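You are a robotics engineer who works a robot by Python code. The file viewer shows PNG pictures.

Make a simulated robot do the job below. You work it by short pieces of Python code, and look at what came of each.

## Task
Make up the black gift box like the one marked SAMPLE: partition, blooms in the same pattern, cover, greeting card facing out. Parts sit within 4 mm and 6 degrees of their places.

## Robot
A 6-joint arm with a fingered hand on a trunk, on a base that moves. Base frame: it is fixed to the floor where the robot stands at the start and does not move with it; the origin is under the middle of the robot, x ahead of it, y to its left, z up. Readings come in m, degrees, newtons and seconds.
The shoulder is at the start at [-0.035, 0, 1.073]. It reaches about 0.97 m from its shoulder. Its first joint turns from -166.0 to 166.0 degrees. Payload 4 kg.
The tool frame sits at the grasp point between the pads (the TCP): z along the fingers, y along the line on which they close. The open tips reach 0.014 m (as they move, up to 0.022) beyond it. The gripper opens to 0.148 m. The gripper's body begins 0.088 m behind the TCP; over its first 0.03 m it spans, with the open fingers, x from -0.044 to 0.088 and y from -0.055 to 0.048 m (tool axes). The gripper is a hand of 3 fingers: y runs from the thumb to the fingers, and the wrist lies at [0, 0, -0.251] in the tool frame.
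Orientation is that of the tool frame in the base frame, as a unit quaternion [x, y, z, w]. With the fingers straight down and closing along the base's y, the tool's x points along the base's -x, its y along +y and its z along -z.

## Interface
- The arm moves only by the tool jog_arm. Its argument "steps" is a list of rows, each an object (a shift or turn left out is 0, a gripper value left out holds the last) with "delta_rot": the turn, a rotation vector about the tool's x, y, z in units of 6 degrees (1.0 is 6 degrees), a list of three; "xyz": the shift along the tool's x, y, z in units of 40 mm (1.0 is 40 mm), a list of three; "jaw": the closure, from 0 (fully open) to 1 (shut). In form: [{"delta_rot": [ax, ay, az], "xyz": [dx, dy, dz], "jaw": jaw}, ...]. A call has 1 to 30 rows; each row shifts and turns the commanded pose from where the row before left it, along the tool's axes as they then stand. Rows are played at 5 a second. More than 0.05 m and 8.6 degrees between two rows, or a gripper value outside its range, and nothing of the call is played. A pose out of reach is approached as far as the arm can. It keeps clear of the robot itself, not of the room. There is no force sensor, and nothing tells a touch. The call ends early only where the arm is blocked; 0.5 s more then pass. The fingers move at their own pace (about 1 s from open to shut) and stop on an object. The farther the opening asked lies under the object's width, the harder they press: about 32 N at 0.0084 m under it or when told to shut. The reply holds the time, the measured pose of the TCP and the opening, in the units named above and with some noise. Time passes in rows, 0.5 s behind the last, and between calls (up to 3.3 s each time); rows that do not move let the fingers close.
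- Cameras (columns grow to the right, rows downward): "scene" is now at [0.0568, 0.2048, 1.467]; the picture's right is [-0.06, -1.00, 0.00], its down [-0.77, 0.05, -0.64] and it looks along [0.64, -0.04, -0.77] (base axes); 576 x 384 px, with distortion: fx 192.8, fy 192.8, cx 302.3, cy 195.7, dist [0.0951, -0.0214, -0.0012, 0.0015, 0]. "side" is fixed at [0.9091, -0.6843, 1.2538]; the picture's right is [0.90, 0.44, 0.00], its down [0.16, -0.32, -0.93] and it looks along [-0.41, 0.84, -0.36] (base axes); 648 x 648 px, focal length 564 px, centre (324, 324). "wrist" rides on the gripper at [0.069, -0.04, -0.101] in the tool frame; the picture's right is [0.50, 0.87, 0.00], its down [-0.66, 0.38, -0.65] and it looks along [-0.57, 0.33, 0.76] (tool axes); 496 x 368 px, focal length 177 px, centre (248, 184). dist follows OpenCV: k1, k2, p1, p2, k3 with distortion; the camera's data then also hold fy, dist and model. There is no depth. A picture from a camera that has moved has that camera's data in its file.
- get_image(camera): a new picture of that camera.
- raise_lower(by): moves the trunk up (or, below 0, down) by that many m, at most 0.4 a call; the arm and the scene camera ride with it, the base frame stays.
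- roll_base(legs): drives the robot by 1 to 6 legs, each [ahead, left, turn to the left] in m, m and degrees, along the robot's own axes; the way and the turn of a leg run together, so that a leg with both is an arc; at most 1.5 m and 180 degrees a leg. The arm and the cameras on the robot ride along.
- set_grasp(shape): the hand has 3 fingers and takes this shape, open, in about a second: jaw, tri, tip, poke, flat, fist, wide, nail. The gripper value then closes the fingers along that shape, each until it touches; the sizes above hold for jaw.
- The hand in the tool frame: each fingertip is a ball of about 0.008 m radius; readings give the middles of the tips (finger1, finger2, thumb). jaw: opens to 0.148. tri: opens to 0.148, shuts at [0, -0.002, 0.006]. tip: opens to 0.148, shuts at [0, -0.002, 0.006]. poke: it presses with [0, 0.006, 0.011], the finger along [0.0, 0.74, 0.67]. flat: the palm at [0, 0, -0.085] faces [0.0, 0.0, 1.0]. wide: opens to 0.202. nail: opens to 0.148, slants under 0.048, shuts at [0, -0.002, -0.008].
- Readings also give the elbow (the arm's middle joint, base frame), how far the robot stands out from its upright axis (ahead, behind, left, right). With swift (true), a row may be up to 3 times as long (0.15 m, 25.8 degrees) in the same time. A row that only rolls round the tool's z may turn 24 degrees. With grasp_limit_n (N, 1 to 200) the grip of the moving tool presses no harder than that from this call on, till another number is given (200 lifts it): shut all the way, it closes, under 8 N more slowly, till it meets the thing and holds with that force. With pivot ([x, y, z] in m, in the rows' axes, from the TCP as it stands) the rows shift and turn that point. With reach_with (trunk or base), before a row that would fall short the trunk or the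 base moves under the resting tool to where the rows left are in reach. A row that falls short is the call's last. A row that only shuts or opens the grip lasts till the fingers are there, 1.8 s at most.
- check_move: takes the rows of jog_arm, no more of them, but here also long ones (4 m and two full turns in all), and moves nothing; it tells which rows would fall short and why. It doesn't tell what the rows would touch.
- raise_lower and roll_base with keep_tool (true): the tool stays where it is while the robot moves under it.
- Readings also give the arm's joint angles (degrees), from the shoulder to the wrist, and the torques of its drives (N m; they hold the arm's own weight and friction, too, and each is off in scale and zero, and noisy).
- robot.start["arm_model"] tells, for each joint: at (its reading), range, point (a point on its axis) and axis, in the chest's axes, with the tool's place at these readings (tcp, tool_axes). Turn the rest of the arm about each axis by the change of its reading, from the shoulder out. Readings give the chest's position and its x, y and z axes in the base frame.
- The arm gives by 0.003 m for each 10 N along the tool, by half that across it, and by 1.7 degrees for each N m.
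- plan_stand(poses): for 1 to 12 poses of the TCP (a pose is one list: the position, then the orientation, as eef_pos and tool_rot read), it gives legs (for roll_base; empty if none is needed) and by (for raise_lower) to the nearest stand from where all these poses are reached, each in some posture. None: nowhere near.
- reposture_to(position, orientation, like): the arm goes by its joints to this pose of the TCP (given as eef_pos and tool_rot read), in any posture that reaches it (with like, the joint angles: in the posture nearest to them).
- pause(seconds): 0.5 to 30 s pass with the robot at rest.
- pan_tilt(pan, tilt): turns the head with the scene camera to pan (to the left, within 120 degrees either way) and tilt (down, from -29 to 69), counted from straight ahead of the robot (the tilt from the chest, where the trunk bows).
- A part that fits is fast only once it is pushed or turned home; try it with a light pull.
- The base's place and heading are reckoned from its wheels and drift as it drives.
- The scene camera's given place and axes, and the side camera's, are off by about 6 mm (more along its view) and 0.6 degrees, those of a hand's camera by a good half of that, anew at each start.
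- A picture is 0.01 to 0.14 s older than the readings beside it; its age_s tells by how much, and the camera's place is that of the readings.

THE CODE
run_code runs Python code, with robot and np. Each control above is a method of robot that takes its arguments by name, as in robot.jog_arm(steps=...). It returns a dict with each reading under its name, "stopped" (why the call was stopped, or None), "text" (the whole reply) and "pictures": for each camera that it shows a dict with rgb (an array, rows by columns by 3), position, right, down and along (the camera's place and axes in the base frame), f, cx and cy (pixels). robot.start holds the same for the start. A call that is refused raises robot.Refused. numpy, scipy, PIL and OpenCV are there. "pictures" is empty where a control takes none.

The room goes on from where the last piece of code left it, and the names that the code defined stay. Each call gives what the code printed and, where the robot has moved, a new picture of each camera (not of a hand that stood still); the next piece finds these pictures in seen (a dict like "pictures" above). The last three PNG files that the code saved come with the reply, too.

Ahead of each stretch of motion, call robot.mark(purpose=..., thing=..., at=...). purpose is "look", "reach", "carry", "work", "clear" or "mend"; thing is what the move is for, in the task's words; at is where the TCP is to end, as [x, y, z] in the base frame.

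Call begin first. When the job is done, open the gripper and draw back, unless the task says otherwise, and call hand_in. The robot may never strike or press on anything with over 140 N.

Request:
begin()

```text
The code runs in /workdir/runs/start0.
t: 0.0
eef_pos: [0.4391, 0.0981, 1.1129]
tool_rot: [-0.001, 1.0, 0.0, 0.0]
gripper_width: 0.1478
shape: jaw
fingertips: [[0.0706, 0.0413, 0.0055], [-0.0712, 0.0412, 0.0059], [0.0006, -0.0819, 0.0057]]
joint angles: [-13.2, 6.8, 0.0, 89.5, -2.3, 74.2, -76.3]
joint torques: [0.42, -14.36, -0.06, -6.95, 0.05, 0.05, 0.01]
elbow: [0.1071, 0.0192, 1.4205]
trunk travel left (down, up): [-0.225, 0.092]
robot x, y, heading: [0.0026, 0.0028, 0.1]
stands out: [0.522, 0.302, 0.339, 0.26]
chest position: [-0.0641, -0.0003, 1.0778]
chest axes: [[0.9857, 0.0, -0.1686], [0.0, 1.0, 0.0], [0.1686, 0.0, 0.9857]]
head pan, tilt: [-3.7, 50.1]
at 0 s; pictures: scene, wrist, side
```

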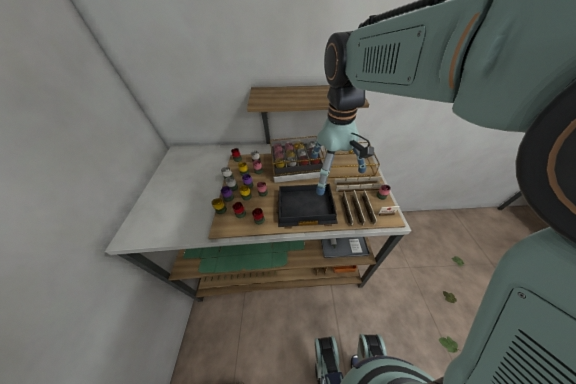

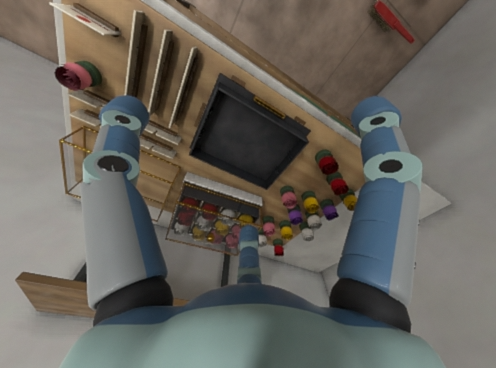

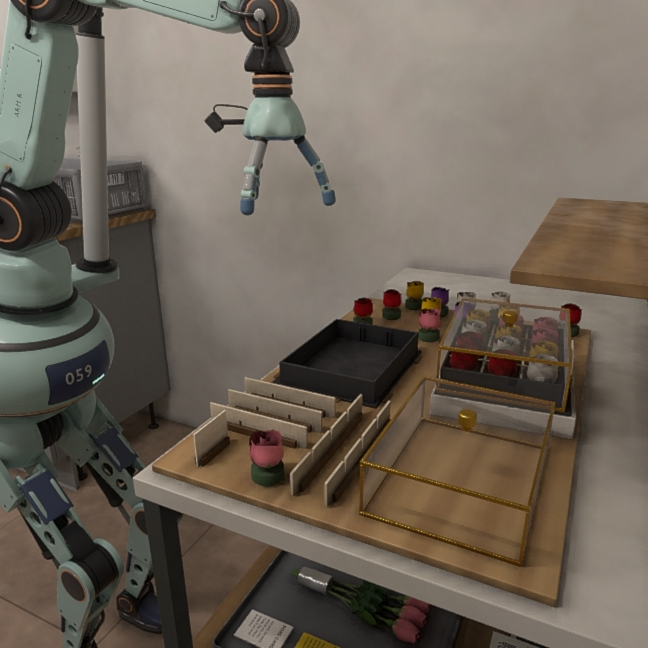

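```python
import numpy as np, cv2, os, json
from PIL import Image
s=robot.start
for k,v in s.items():
    if k not in('pictures','text'): print(k,':',v)
for k,p in s['pictures'].items():
    print(k,{a:(b if a!='rgb' else b.shape) for a,b in p.items()})
def crop(p,x0,y0,x1,y1,sc,name):
    rgb=p['rgb'] if isinstance(p,dict) else p
    im=Image.fromarray(np.asarray(rgb).astype(np.uint8)).crop((x0,y0,x1,y1)).resize((int((x1-x0)*sc),int((y1-y0)*sc)),Image.BICUBIC)
    im.save(name)
crop(s['pictures']['scene'],195,125,420,250,6,'a.png')
crop(s['pictures']['side'],140,260,610,610,3,'b.png')
crop(s['pictures']['wrist'],40,0,380,280,4,'c.png')
print(os.getcwd(),[m for m in dir(robot) if not m.startswith('_')])
```

```text
stopped : None
t : 0.0
eef_pos : [0.4391, 0.0981, 1.1129]
tool_rot : [-0.001, 1.0, 0.0, 0.0]
gripper_width : 0.1478
shape : jaw
fingertips : [[0.0706, 0.0413, 0.0055], [-0.0712, 0.0412, 0.0059], [0.0006, -0.0819, 0.0057]]
joint angles : [-13.2, 6.8, 0.0, 89.5, -2.3, 74.2, -76.3]
joint torques : [0.42, -14.36, -0.06, -6.95, 0.05, 0.05, 0.01]
elbow : [0.1071, 0.0192, 1.4205]
trunk travel left (down, up) : [-0.225, 0.092]
robot x, y, heading : [0.0026, 0.0028, 0.1]
stands out : [0.522, 0.302, 0.339, 0.26]
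chest position : [-0.0641, -0.0003, 1.0778]
chest axes : [[0.9857, 0.0, -0.1686], [0.0, 1.0, 0.0], [0.1686, 0.0, 0.9857]]
head pan, tilt : [-3.7, 50.1]
arm_model : {'at': [-13.24, 6.79, 0.0, 89.5, -2.3, 74.25, -76.32], 'range': [[-164.0, 164.0], [-84.0, 118.0], [0.0, 0.0], [2.0, 147.0], [-164.0, 164.0], [-115.0, 115.0], [-172.0, 172.0]], 'point': [[0.03, 0.0, -0.1675], [0.03, 0.0, 0.0], [0.0429, 0.003, 0.1115], [0.1099, 0.0188, 0.3673], [0.2209, 0.0449, 0.3929], [0.4483, 0.0984, 0.3672], [0.4601, 0.0984, 0.2982]], 'axis': [[0.0, 0.0, -1.0], [-0.2291, 0.9734, 0.0], [0.0, 0.0, 0.0], [-0.2291, 0.9734, 0.0], [0.9675, 0.2277, -0.1096], [-0.2332, 0.9716, -0.04], [0.1689, 0.0, -0.9856]], 'slides': [False, False, False, False, False, False, False], 'tcp': [0.4906, 0.0984, 0.1201], 'tool_axes': [[-0.9856, 0.0, -0.1689], [0.0, 1.0, 0.0], [0.1689, 0.0, -0.9856]]}
scene {'position': array([0.0568, 0.2048, 1.467 ]), 'right': array([-0.064 , -0.9979,  0.    ]), 'down': array([-0.7653,  0.0491, -0.6418]), 'along': array([ 0.6405, -0.0411, -0.7668]), 'f': 192.8, 'cx': 302.3, 'cy': 195.7, 'fy': 192.8, 'dist': array([ 0.0951, -0.0214, -0.0012,  0.0015,  0.    ]), 'model': 'radial', 'age_s': 0.03, 'rgb': (384, 576, 3)}
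wrist {'position': array([0.3708, 0.0574, 1.2138]), 'right': array([-5.009e-01,  8.655e-01,  5.000e-04]), 'down': array([0.654 , 0.3782, 0.6551]), 'along': array([ 0.5669,  0.3285, -0.7555]), 'f': 177.2, 'cx': 248.0, 'cy': 184.0, 'age_s': 0.015, 'rgb': (368, 496, 3)}
side {'position': array([ 0.9091, -0.6843,  1.2538]), 'right': array([0.8987, 0.4386, 0.    ]), 'down': array([ 0.1574, -0.3224, -0.9334]), 'along': array([-0.4094,  0.8388, -0.3588]), 'f': 564.0, 'cx': 324.0, 'cy': 324.0, 'age_s': 0.022, 'rgb': (648, 648, 3)}
/workdir/runs/start0 ['Refused', 'start']
at 0 s; pictures: a.png, b.png, c.png
```

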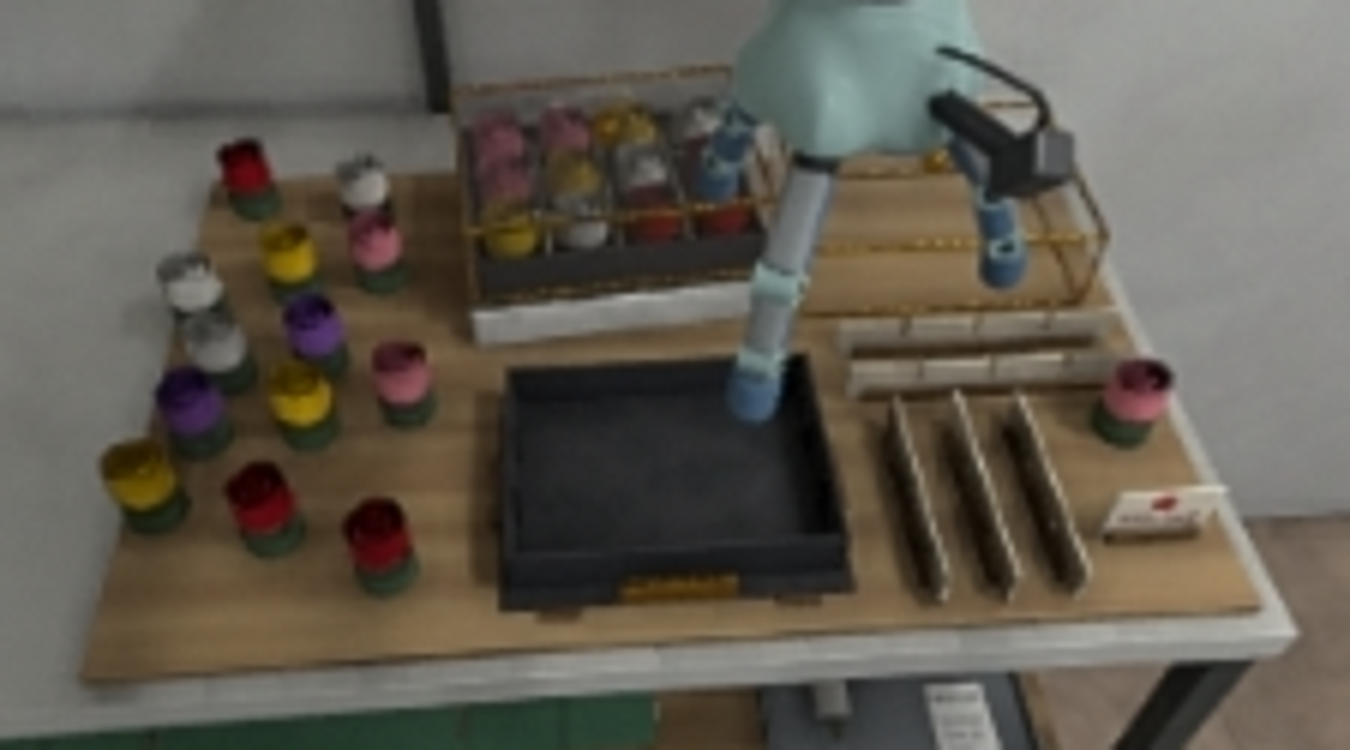

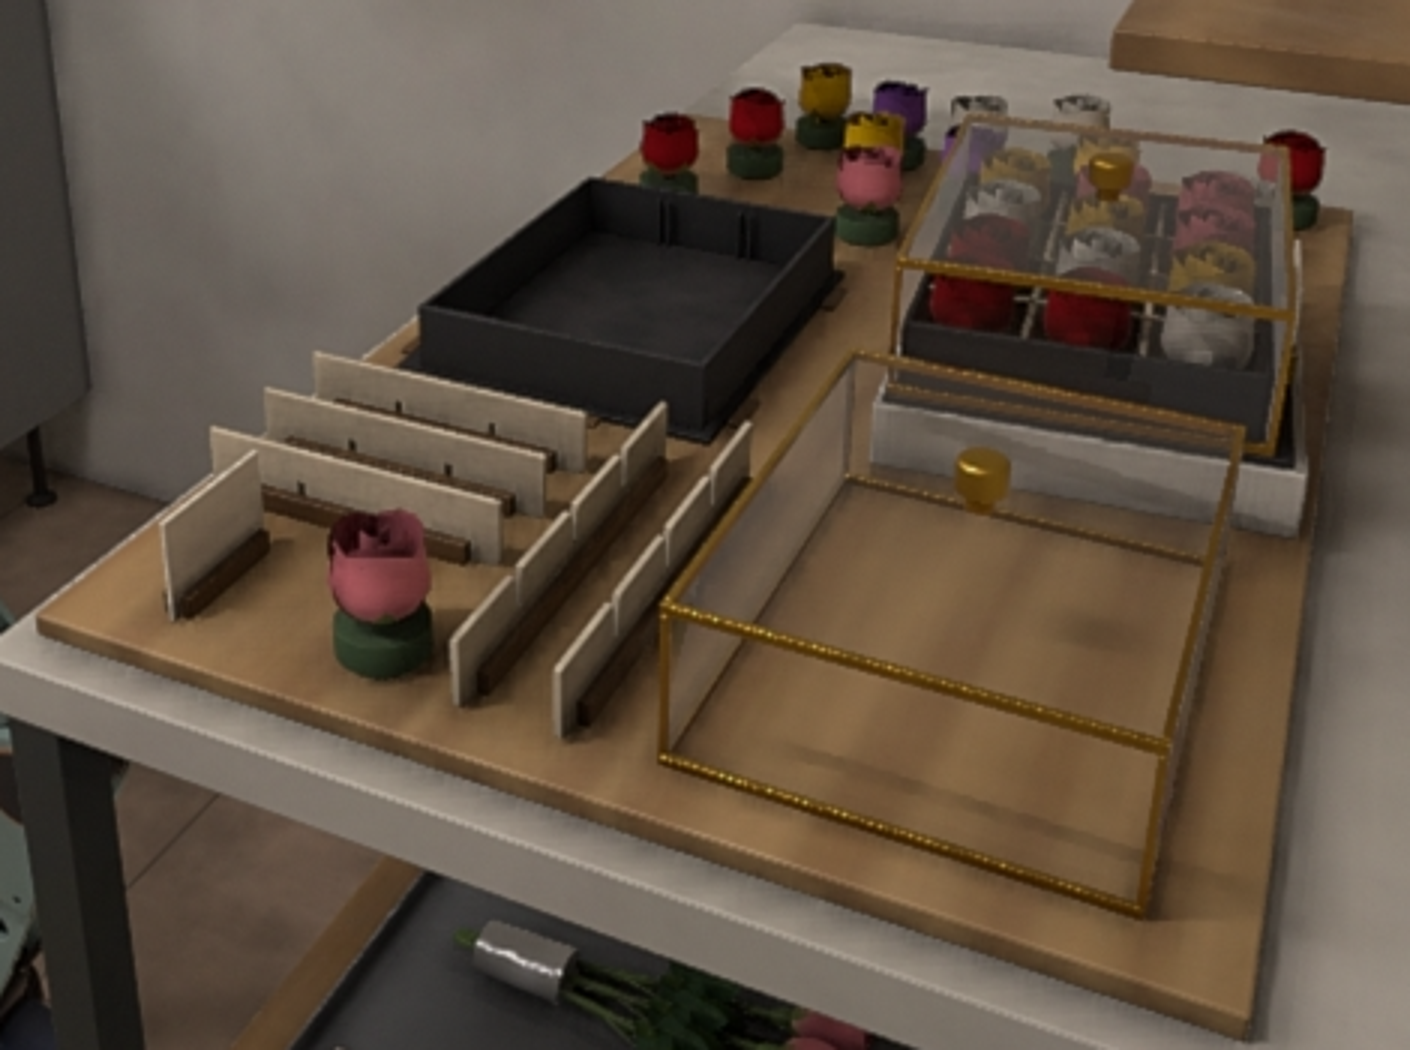

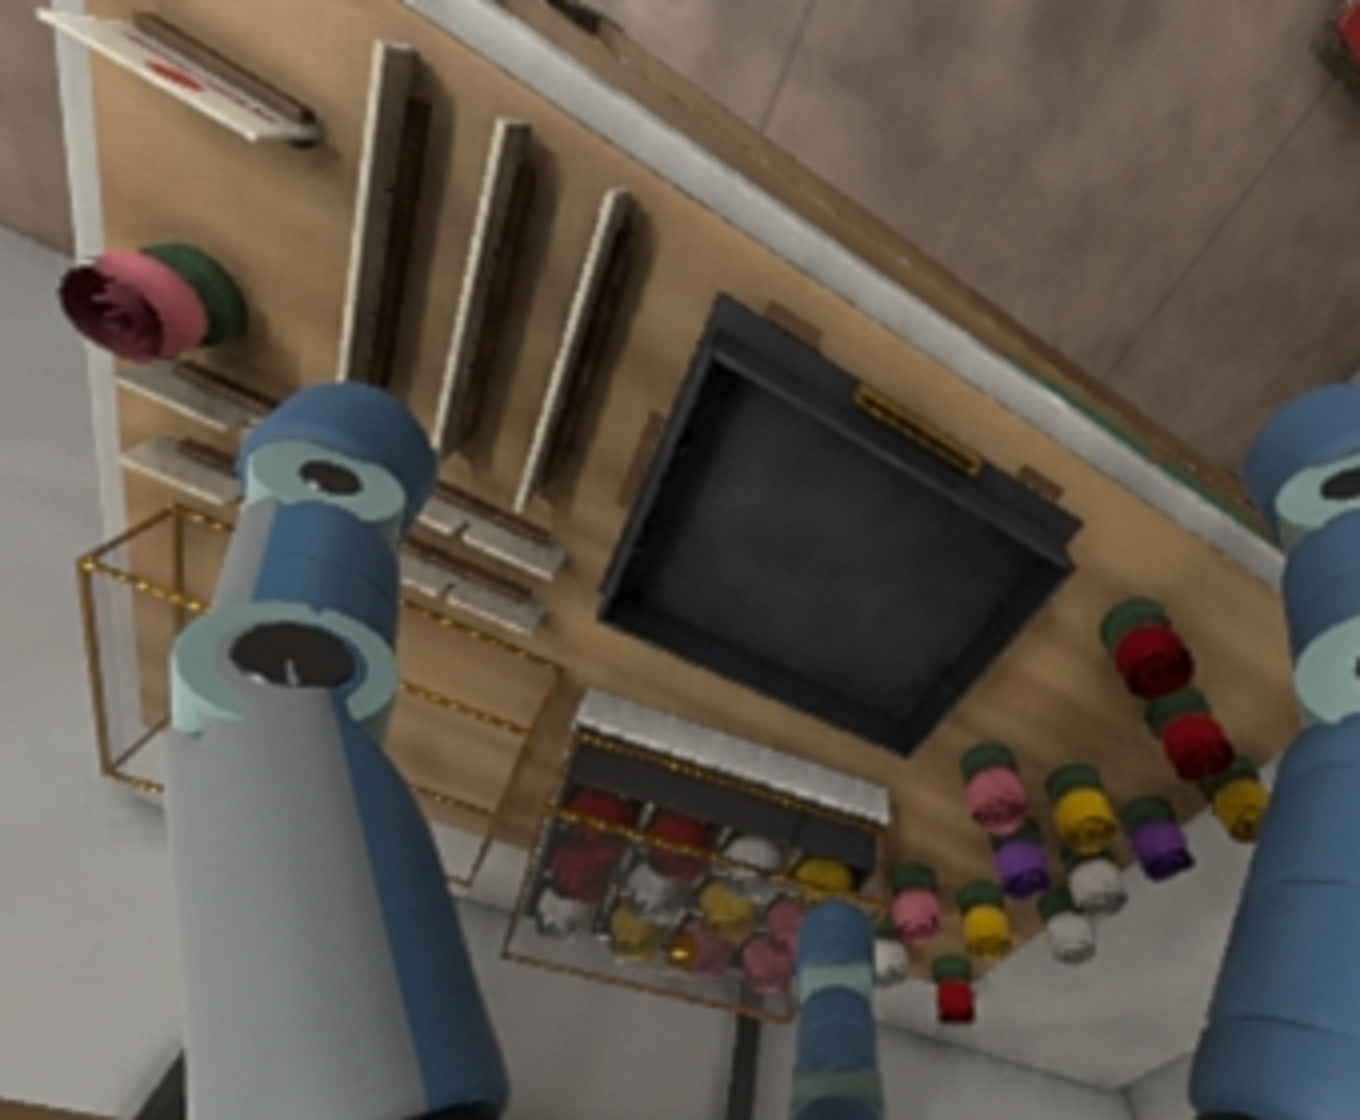

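```python
def grab(cam,n=8):
    ps=[robot.get_image(camera=cam)['pictures'][cam] for _ in range(n)]
    p=dict(ps[-1]); p['rgb']=np.mean([np.asarray(q['rgb'],float) for q in ps],0)
    for k in('position','right','down','along'):
        p[k]=np.mean([q[k] for q in ps],0)
    return p
def crop(p,x0,y0,x1,y1,sc,name,g=1.0,gain=1.0,grid=0,ret=False):
    rgb=np.asarray(p['rgb'] if isinstance(p,dict) else p,float)
    a=np.clip(gain*rgb/255,0,1)**g*255
    M=np.array([[sc,0,(0.5-x0)*sc-0.5],[0,sc,(0.5-y0)*sc-0.5]],float)
    im=cv2.warpAffine(a.astype(np.float32),M,(int((x1-x0)*sc),int((y1-y0)*sc)),flags=cv2.INTER_CUBIC)
    im=np.ascontiguousarray(np.clip(im,0,255).astype(np.uint8))
    if grid:
        for x in range((x0//grid+1)*grid,x1,grid):
            X=int((x-x0)*sc); cv2.line(im,(X,0),(X,8),(0,255,255),1); cv2.putText(im,str(x),(X+2,20),0,0.4,(0,255,255),1)
        for y in range((y0//grid+1)*grid,y1,grid):
            Y=int((y-y0)*sc); cv2.line(im,(0,Y),(8,Y),(0,255,255),1); cv2.putText(im,str(y),(10,Y+4),0,0.4,(0,255,255),1)
    if ret: return im
    Image.fromarray(im).save(name)
S0=grab('side',12);C0=grab('scene',12);W0=grab('wrist',12)
crop(S0,420,270,600,450,7,'a.png',g=0.7)
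crop(S0,265,305,435,420,8,'b.png',g=0.5)
crop(S0,180,365,410,520,6,'c.png',g=0.8)
print(robot.get_image(camera='side')['text'])
```

```text
taken
at 0 s; pictures: a.png, b.png, c.png
```

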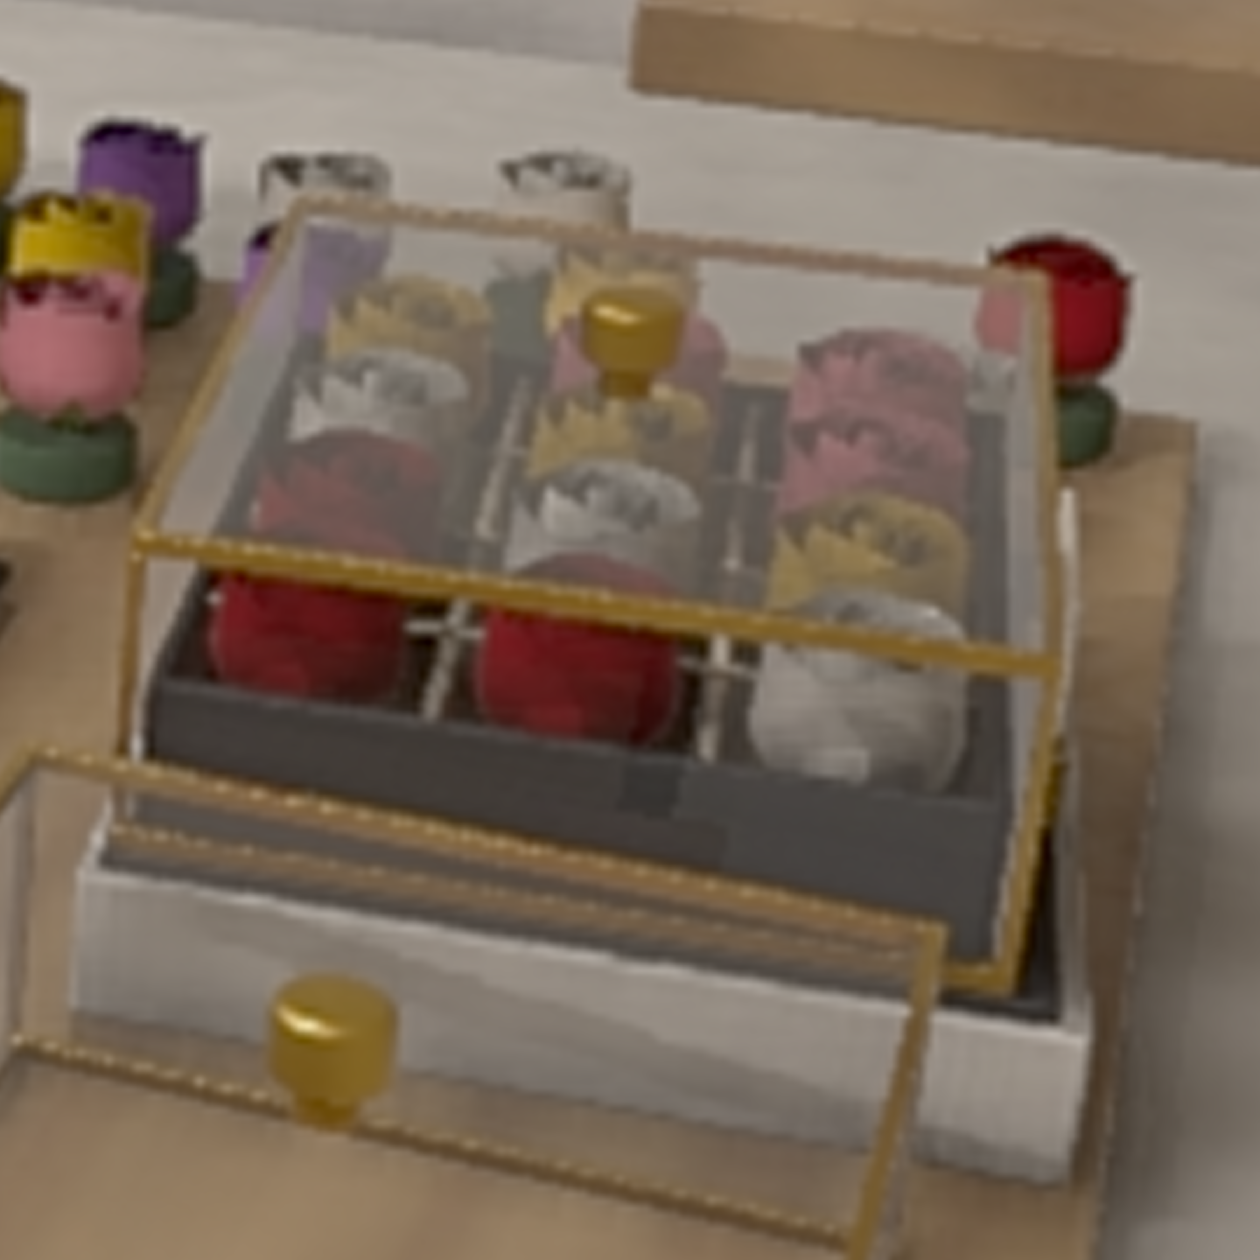

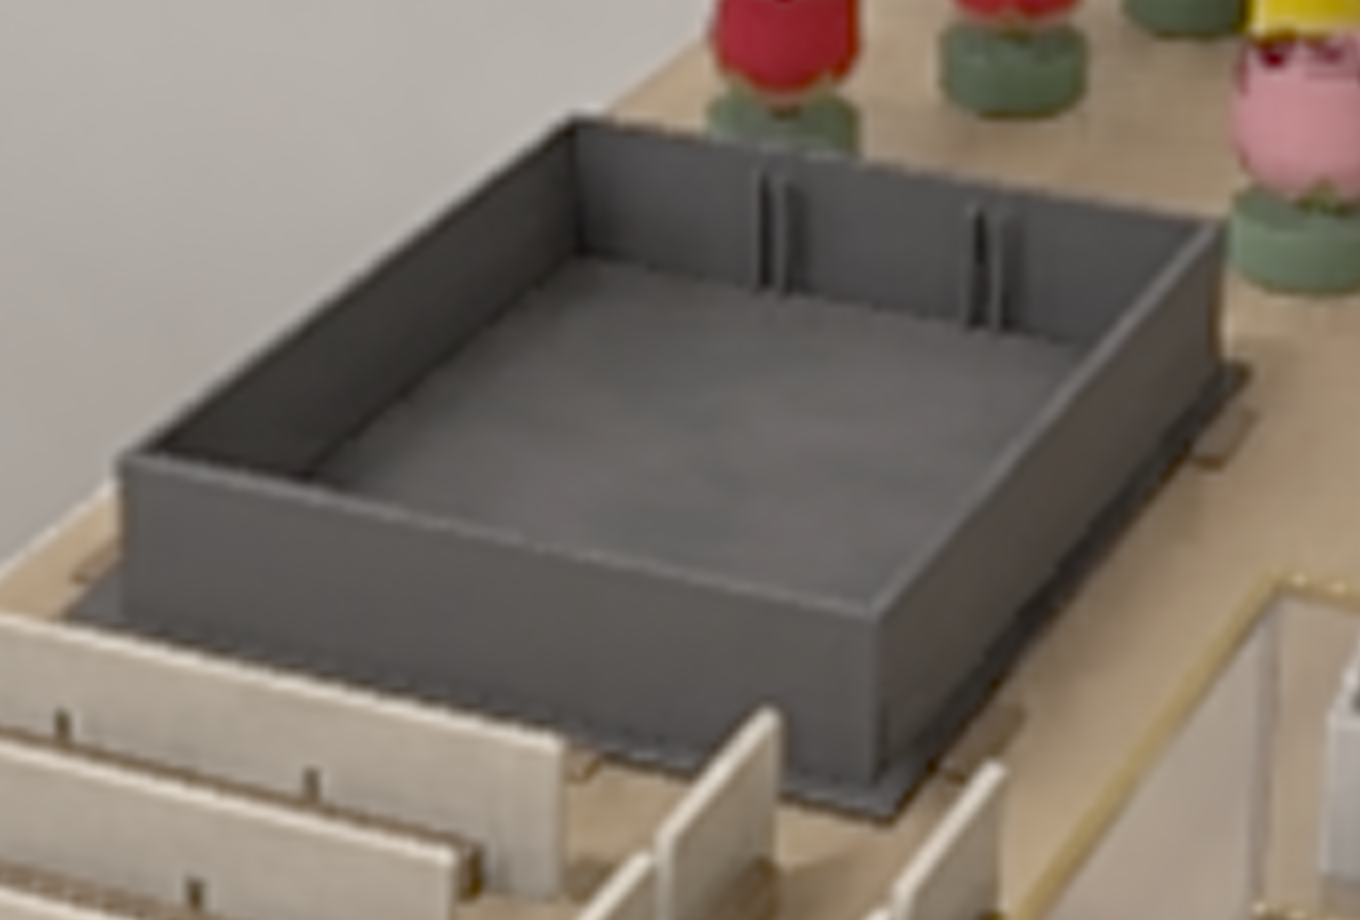

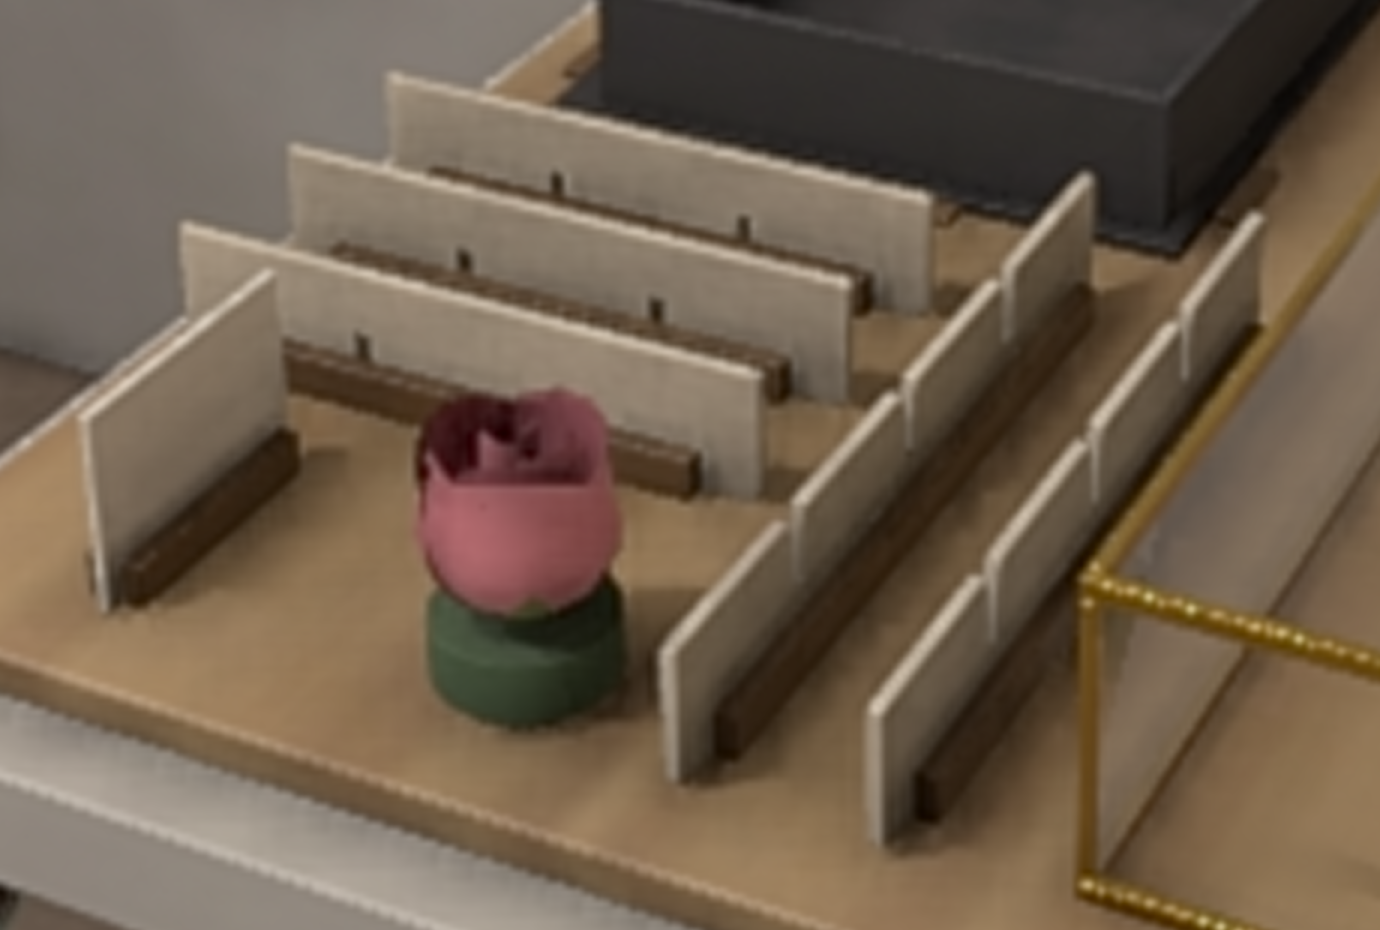

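```python
crop(C0,265,130,390,200,11,'a.png',g=0.7,grid=10)
crop(C0,270,170,410,235,10,'b.png',g=0.6,grid=10)
crop(W0,140,60,320,270,6,'c.png',g=0.55,grid=10)
```

```text
at 0 s; pictures: a.png, b.png, c.png
```

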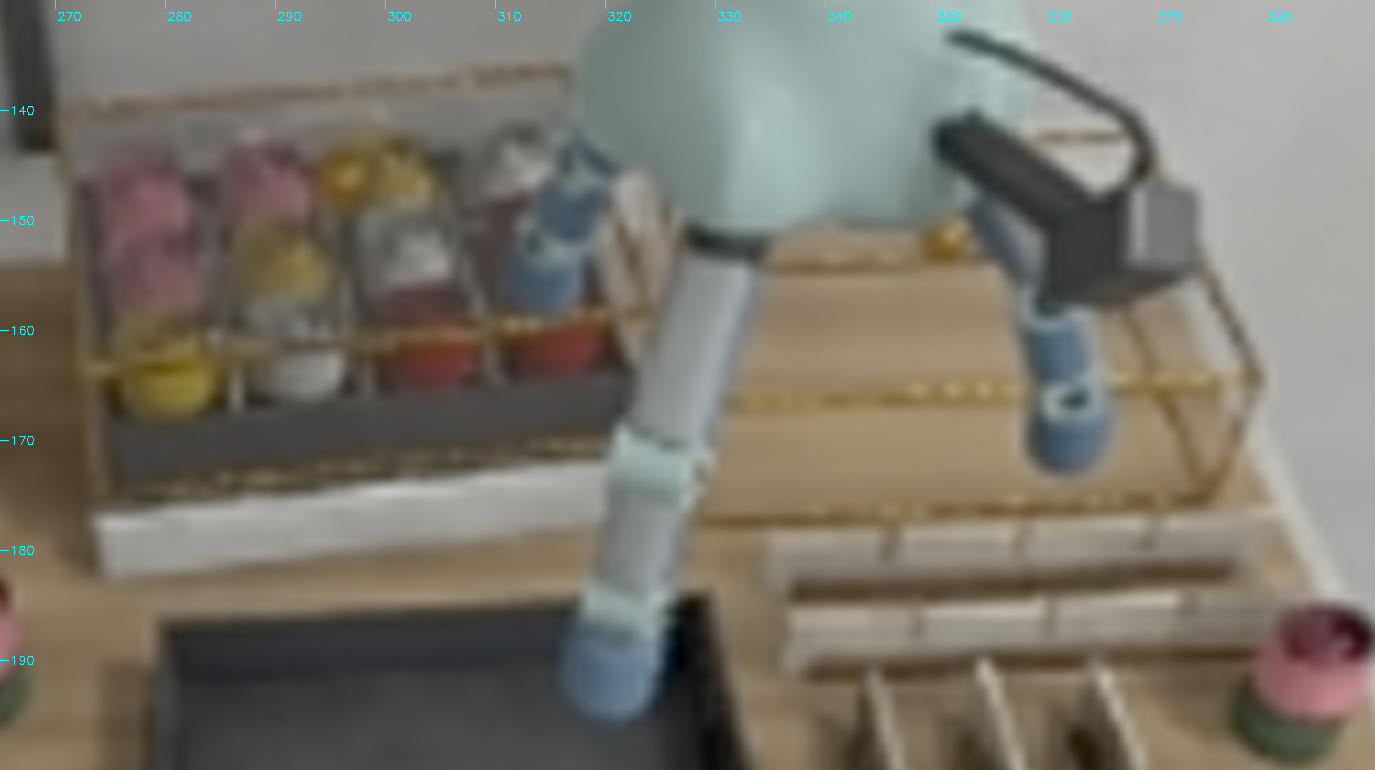

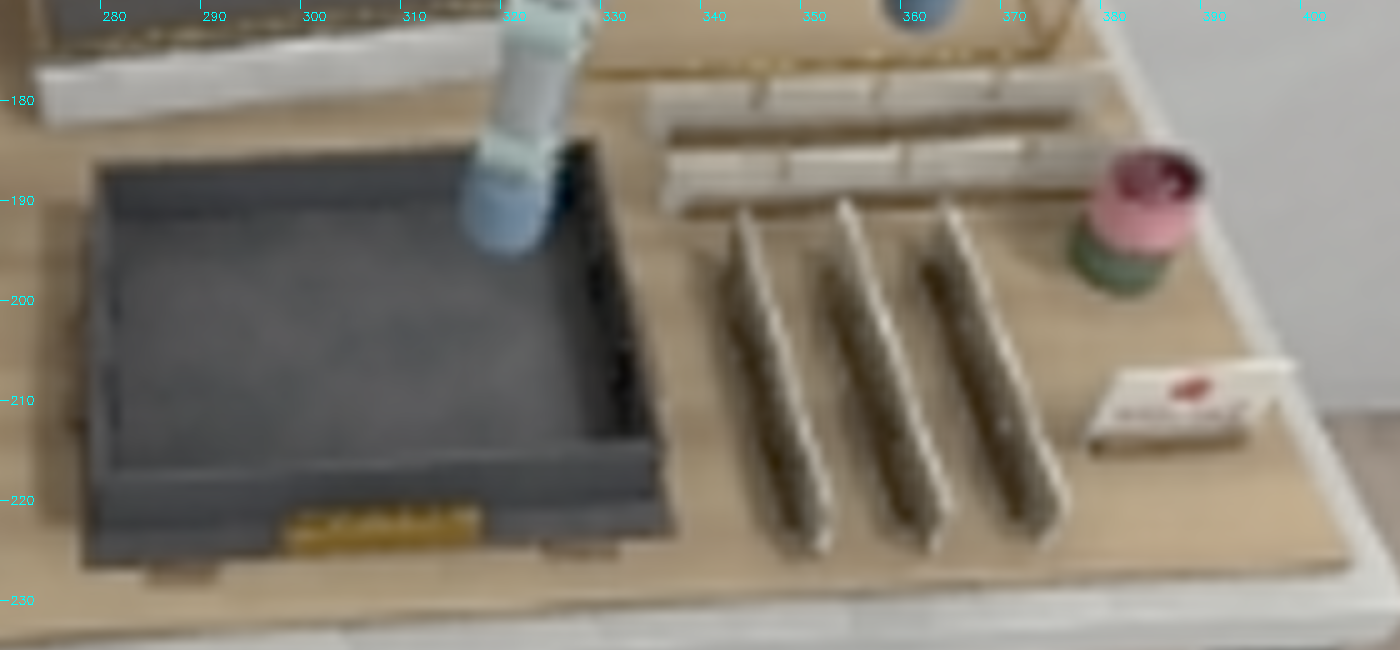

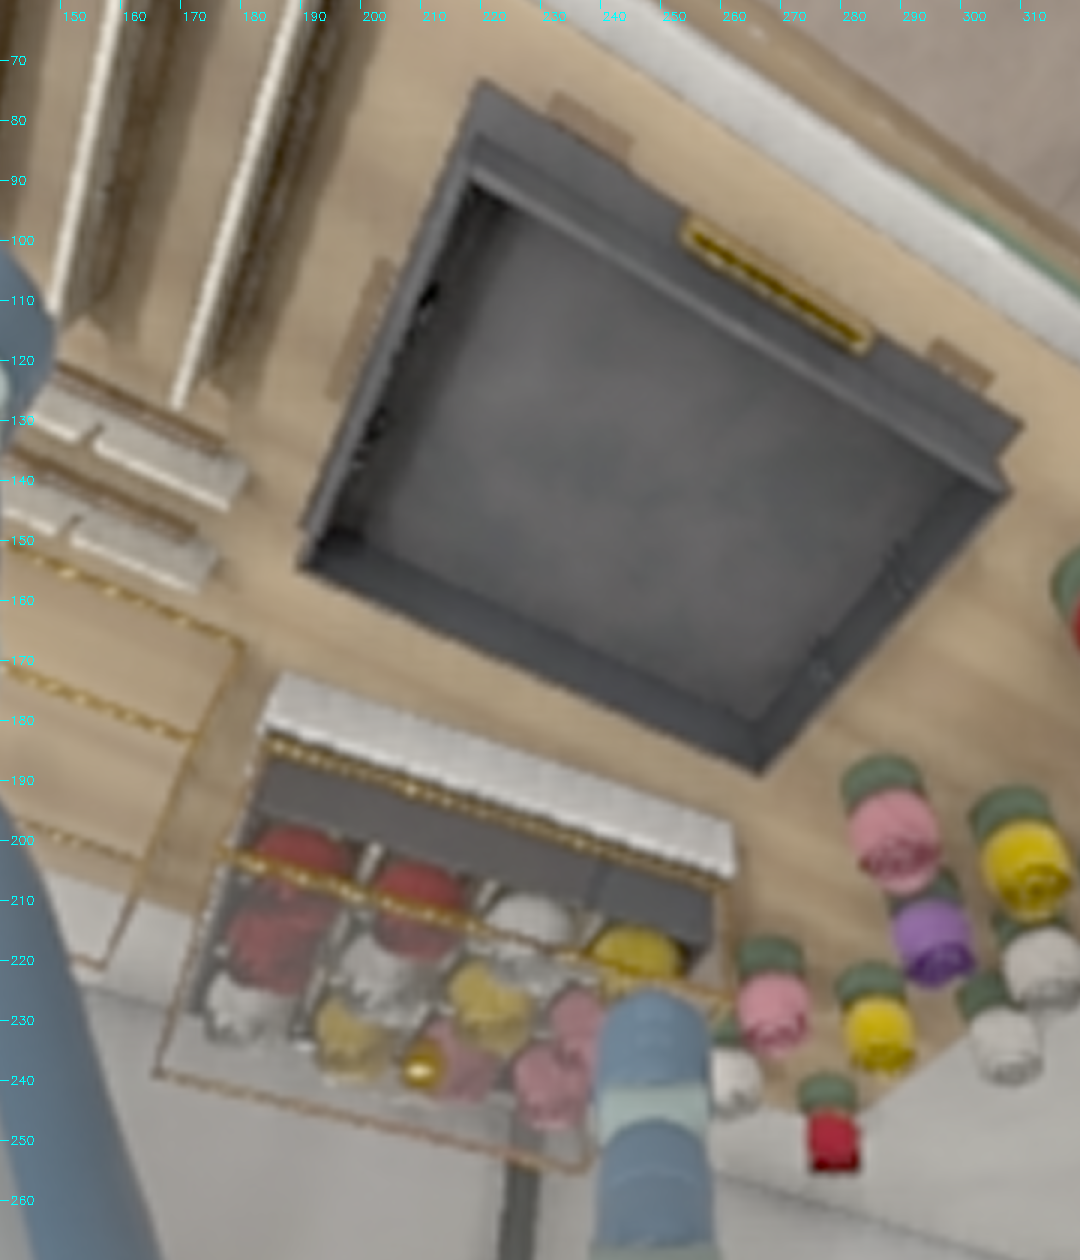

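```python
from scipy.spatial.transform import Rotation as Rot
from scipy.optimize import least_squares
np.set_printoptions(precision=4,suppress=True,linewidth=160)
def camR(p):
    R=np.array([p['right'],p['down'],p['along']],float).T
    U,_,Vt=np.linalg.svd(R); return U@Vt
def proj(p,X):
    X=np.atleast_2d(np.asarray(X,float)); c=(X-p['position'])@camR(p)
    x=c[:,0]/c[:,2]; y=c[:,1]/c[:,2]
    if 'dist' in p:
        k1,k2,p1,p2,k3=p['dist']; r2=x*x+y*y; d=1+k1*r2+k2*r2*r2+k3*r2**3
        x,y=x*d+2*p1*x*y+p2*(r2+2*x*x), y*d+p1*(r2+2*y*y)+2*p2*x*y
    return np.c_[p['f']*x+p['cx'],p.get('fy',p['f'])*y+p['cy']]
def ray(p,uv):
    x=(uv[0]-p['cx'])/p['f']; y=(uv[1]-p['cy'])/p.get('fy',p['f'])
    if 'dist' in p:
        x,y=cv2.undistortPoints(np.array([[[x,y]]],float),np.eye(3),np.array(p['dist'],float))[0,0]
    d=camR(p)@np.array([x,y,1]); return d/np.linalg.norm(d)
def onz(p,uv,z):
    d=ray(p,uv); return p['position']+d*(z-p['position'][2])/d[2]
def tri(obs):
    A=np.zeros((3,3));b=np.zeros(3)
    for p,uv in obs:
        d=ray(p,uv);M=np.eye(3)-np.outer(d,d);A+=M;b+=M@p['position']
    X=np.linalg.solve(A,b)
    X=least_squares(lambda X:np.concatenate([proj(p,X)[0]-uv for p,uv in obs]),X).x
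    return X,[np.round(proj(p,X)[0]-uv,1) for p,uv in obs]
box={'NL':[(S0,(336.5,319.6)),(W0,(308.7,142)),(C0,(279.2,217.8))],
'FL':[(S0,(418.25,332.5)),(W0,(267,189.3)),(C0,(279.7,186.5))],
'FR':[(S0,(374.5,381.9)),(W0,(189.7,154.7)),(C0,(329.6,184.2))],
'NR':[(S0,(279.6,362.5)),(W0,(217.5,88.7)),(C0,(336,215.2))]}
for k,o in box.items(): print(k,*tri(o))
crop(W0,40,0,200,170,8,'a.png',g=0.7,grid=10)
crop(S0,345,270,470,350,10,'b.png',g=0.7,grid=10)
crop(C0,205,140,285,230,12,'c.png',g=0.7,grid=10)
```

```text
NL [0.4676 0.2693 0.8573] [array([-1.7,  1. ]), array([-0.1,  1.4]), array([-1. , -0.8])]
FL [0.6353 0.2715 0.8572] [array([-1.8,  1.6]), array([0. , 2.1]), array([-1.3, -1.9])]
FR [0.6341 0.0519 0.8554] [array([-1.6,  1. ]), array([0.3, 1.9]), array([-0.8, -1.5])]
NR [0.4676 0.0502 0.8564] [array([-0.4,  0.3]), array([ 0.3, -0. ]), array([-0.1, -1.2])]
at 0 s; pictures: a.png, b.png, c.png
```

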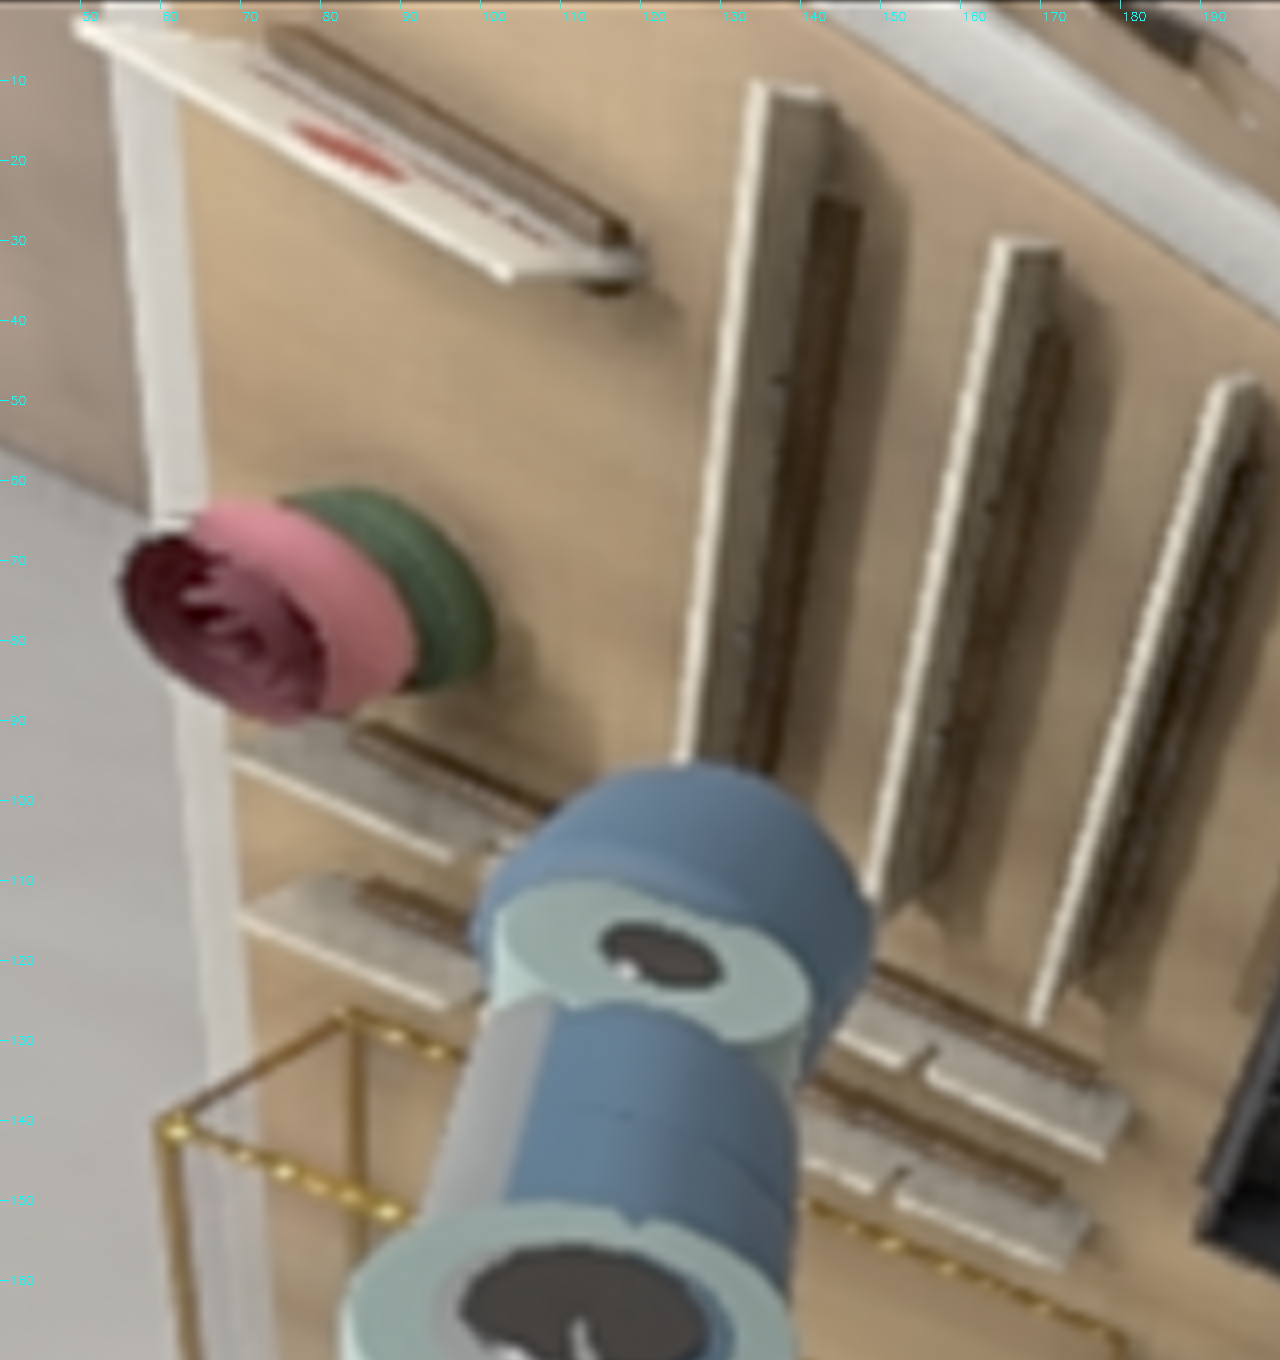

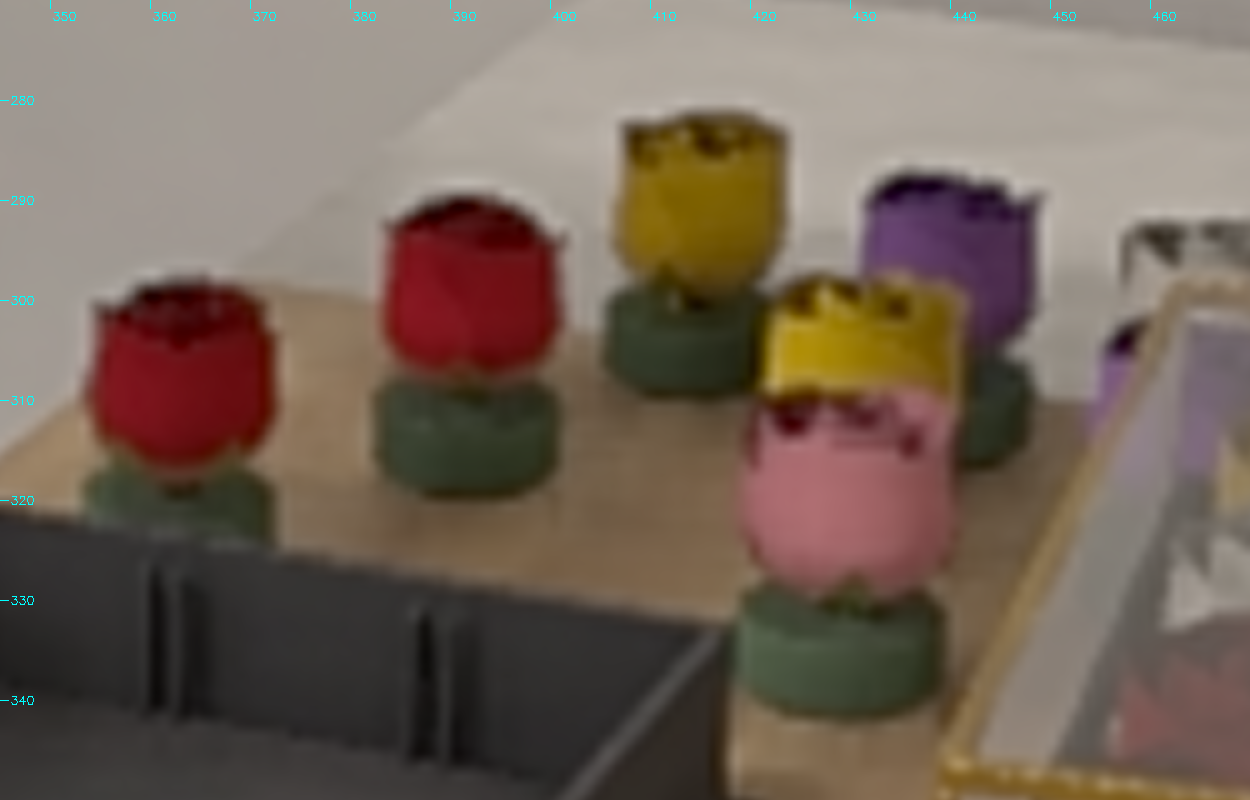

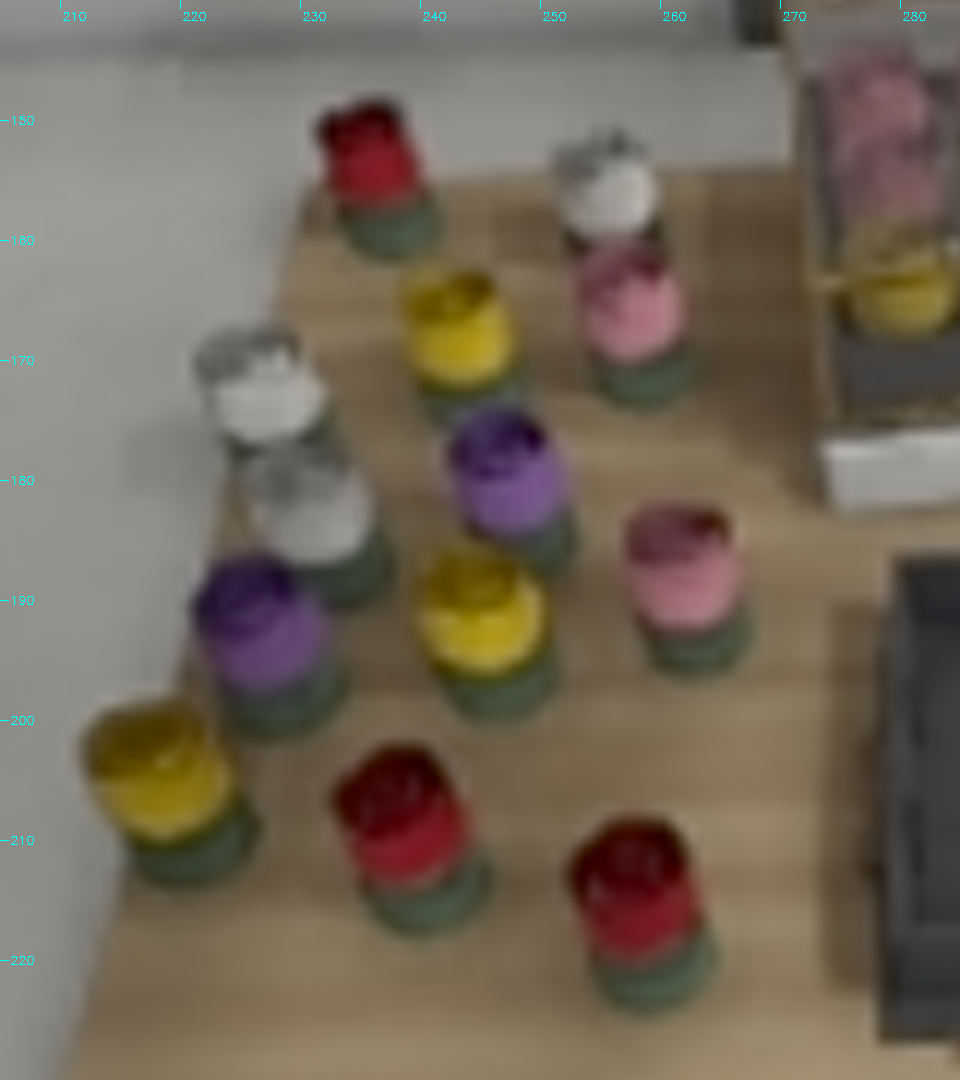

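```python
crop(S0,200,90,350,225,8,'a.png',g=0.8,grid=10)
crop(S0,340,370,600,620,5,'b.png',g=0.8,grid=10)
crop(C0,235,75,395,150,8,'c.png',g=0.8,grid=10)
for uv in [(511,272),(558,198)]: pass
print(tri([(S0,(558,198)),(C0,(247,110))]),tri([(S0,(511,272)),(C0,(368,105))]))
```

```text
(array([0.8381, 0.3755, 1.1037]), [array([-1.3,  2.5]), array([-1.1, -5.7])]) (array([ 0.8366, -0.1041,  1.097 ]), [array([-0.5,  0.7]), array([-1.1, -2.9])])
at 0 s; pictures: a.png, b.png, c.png
```

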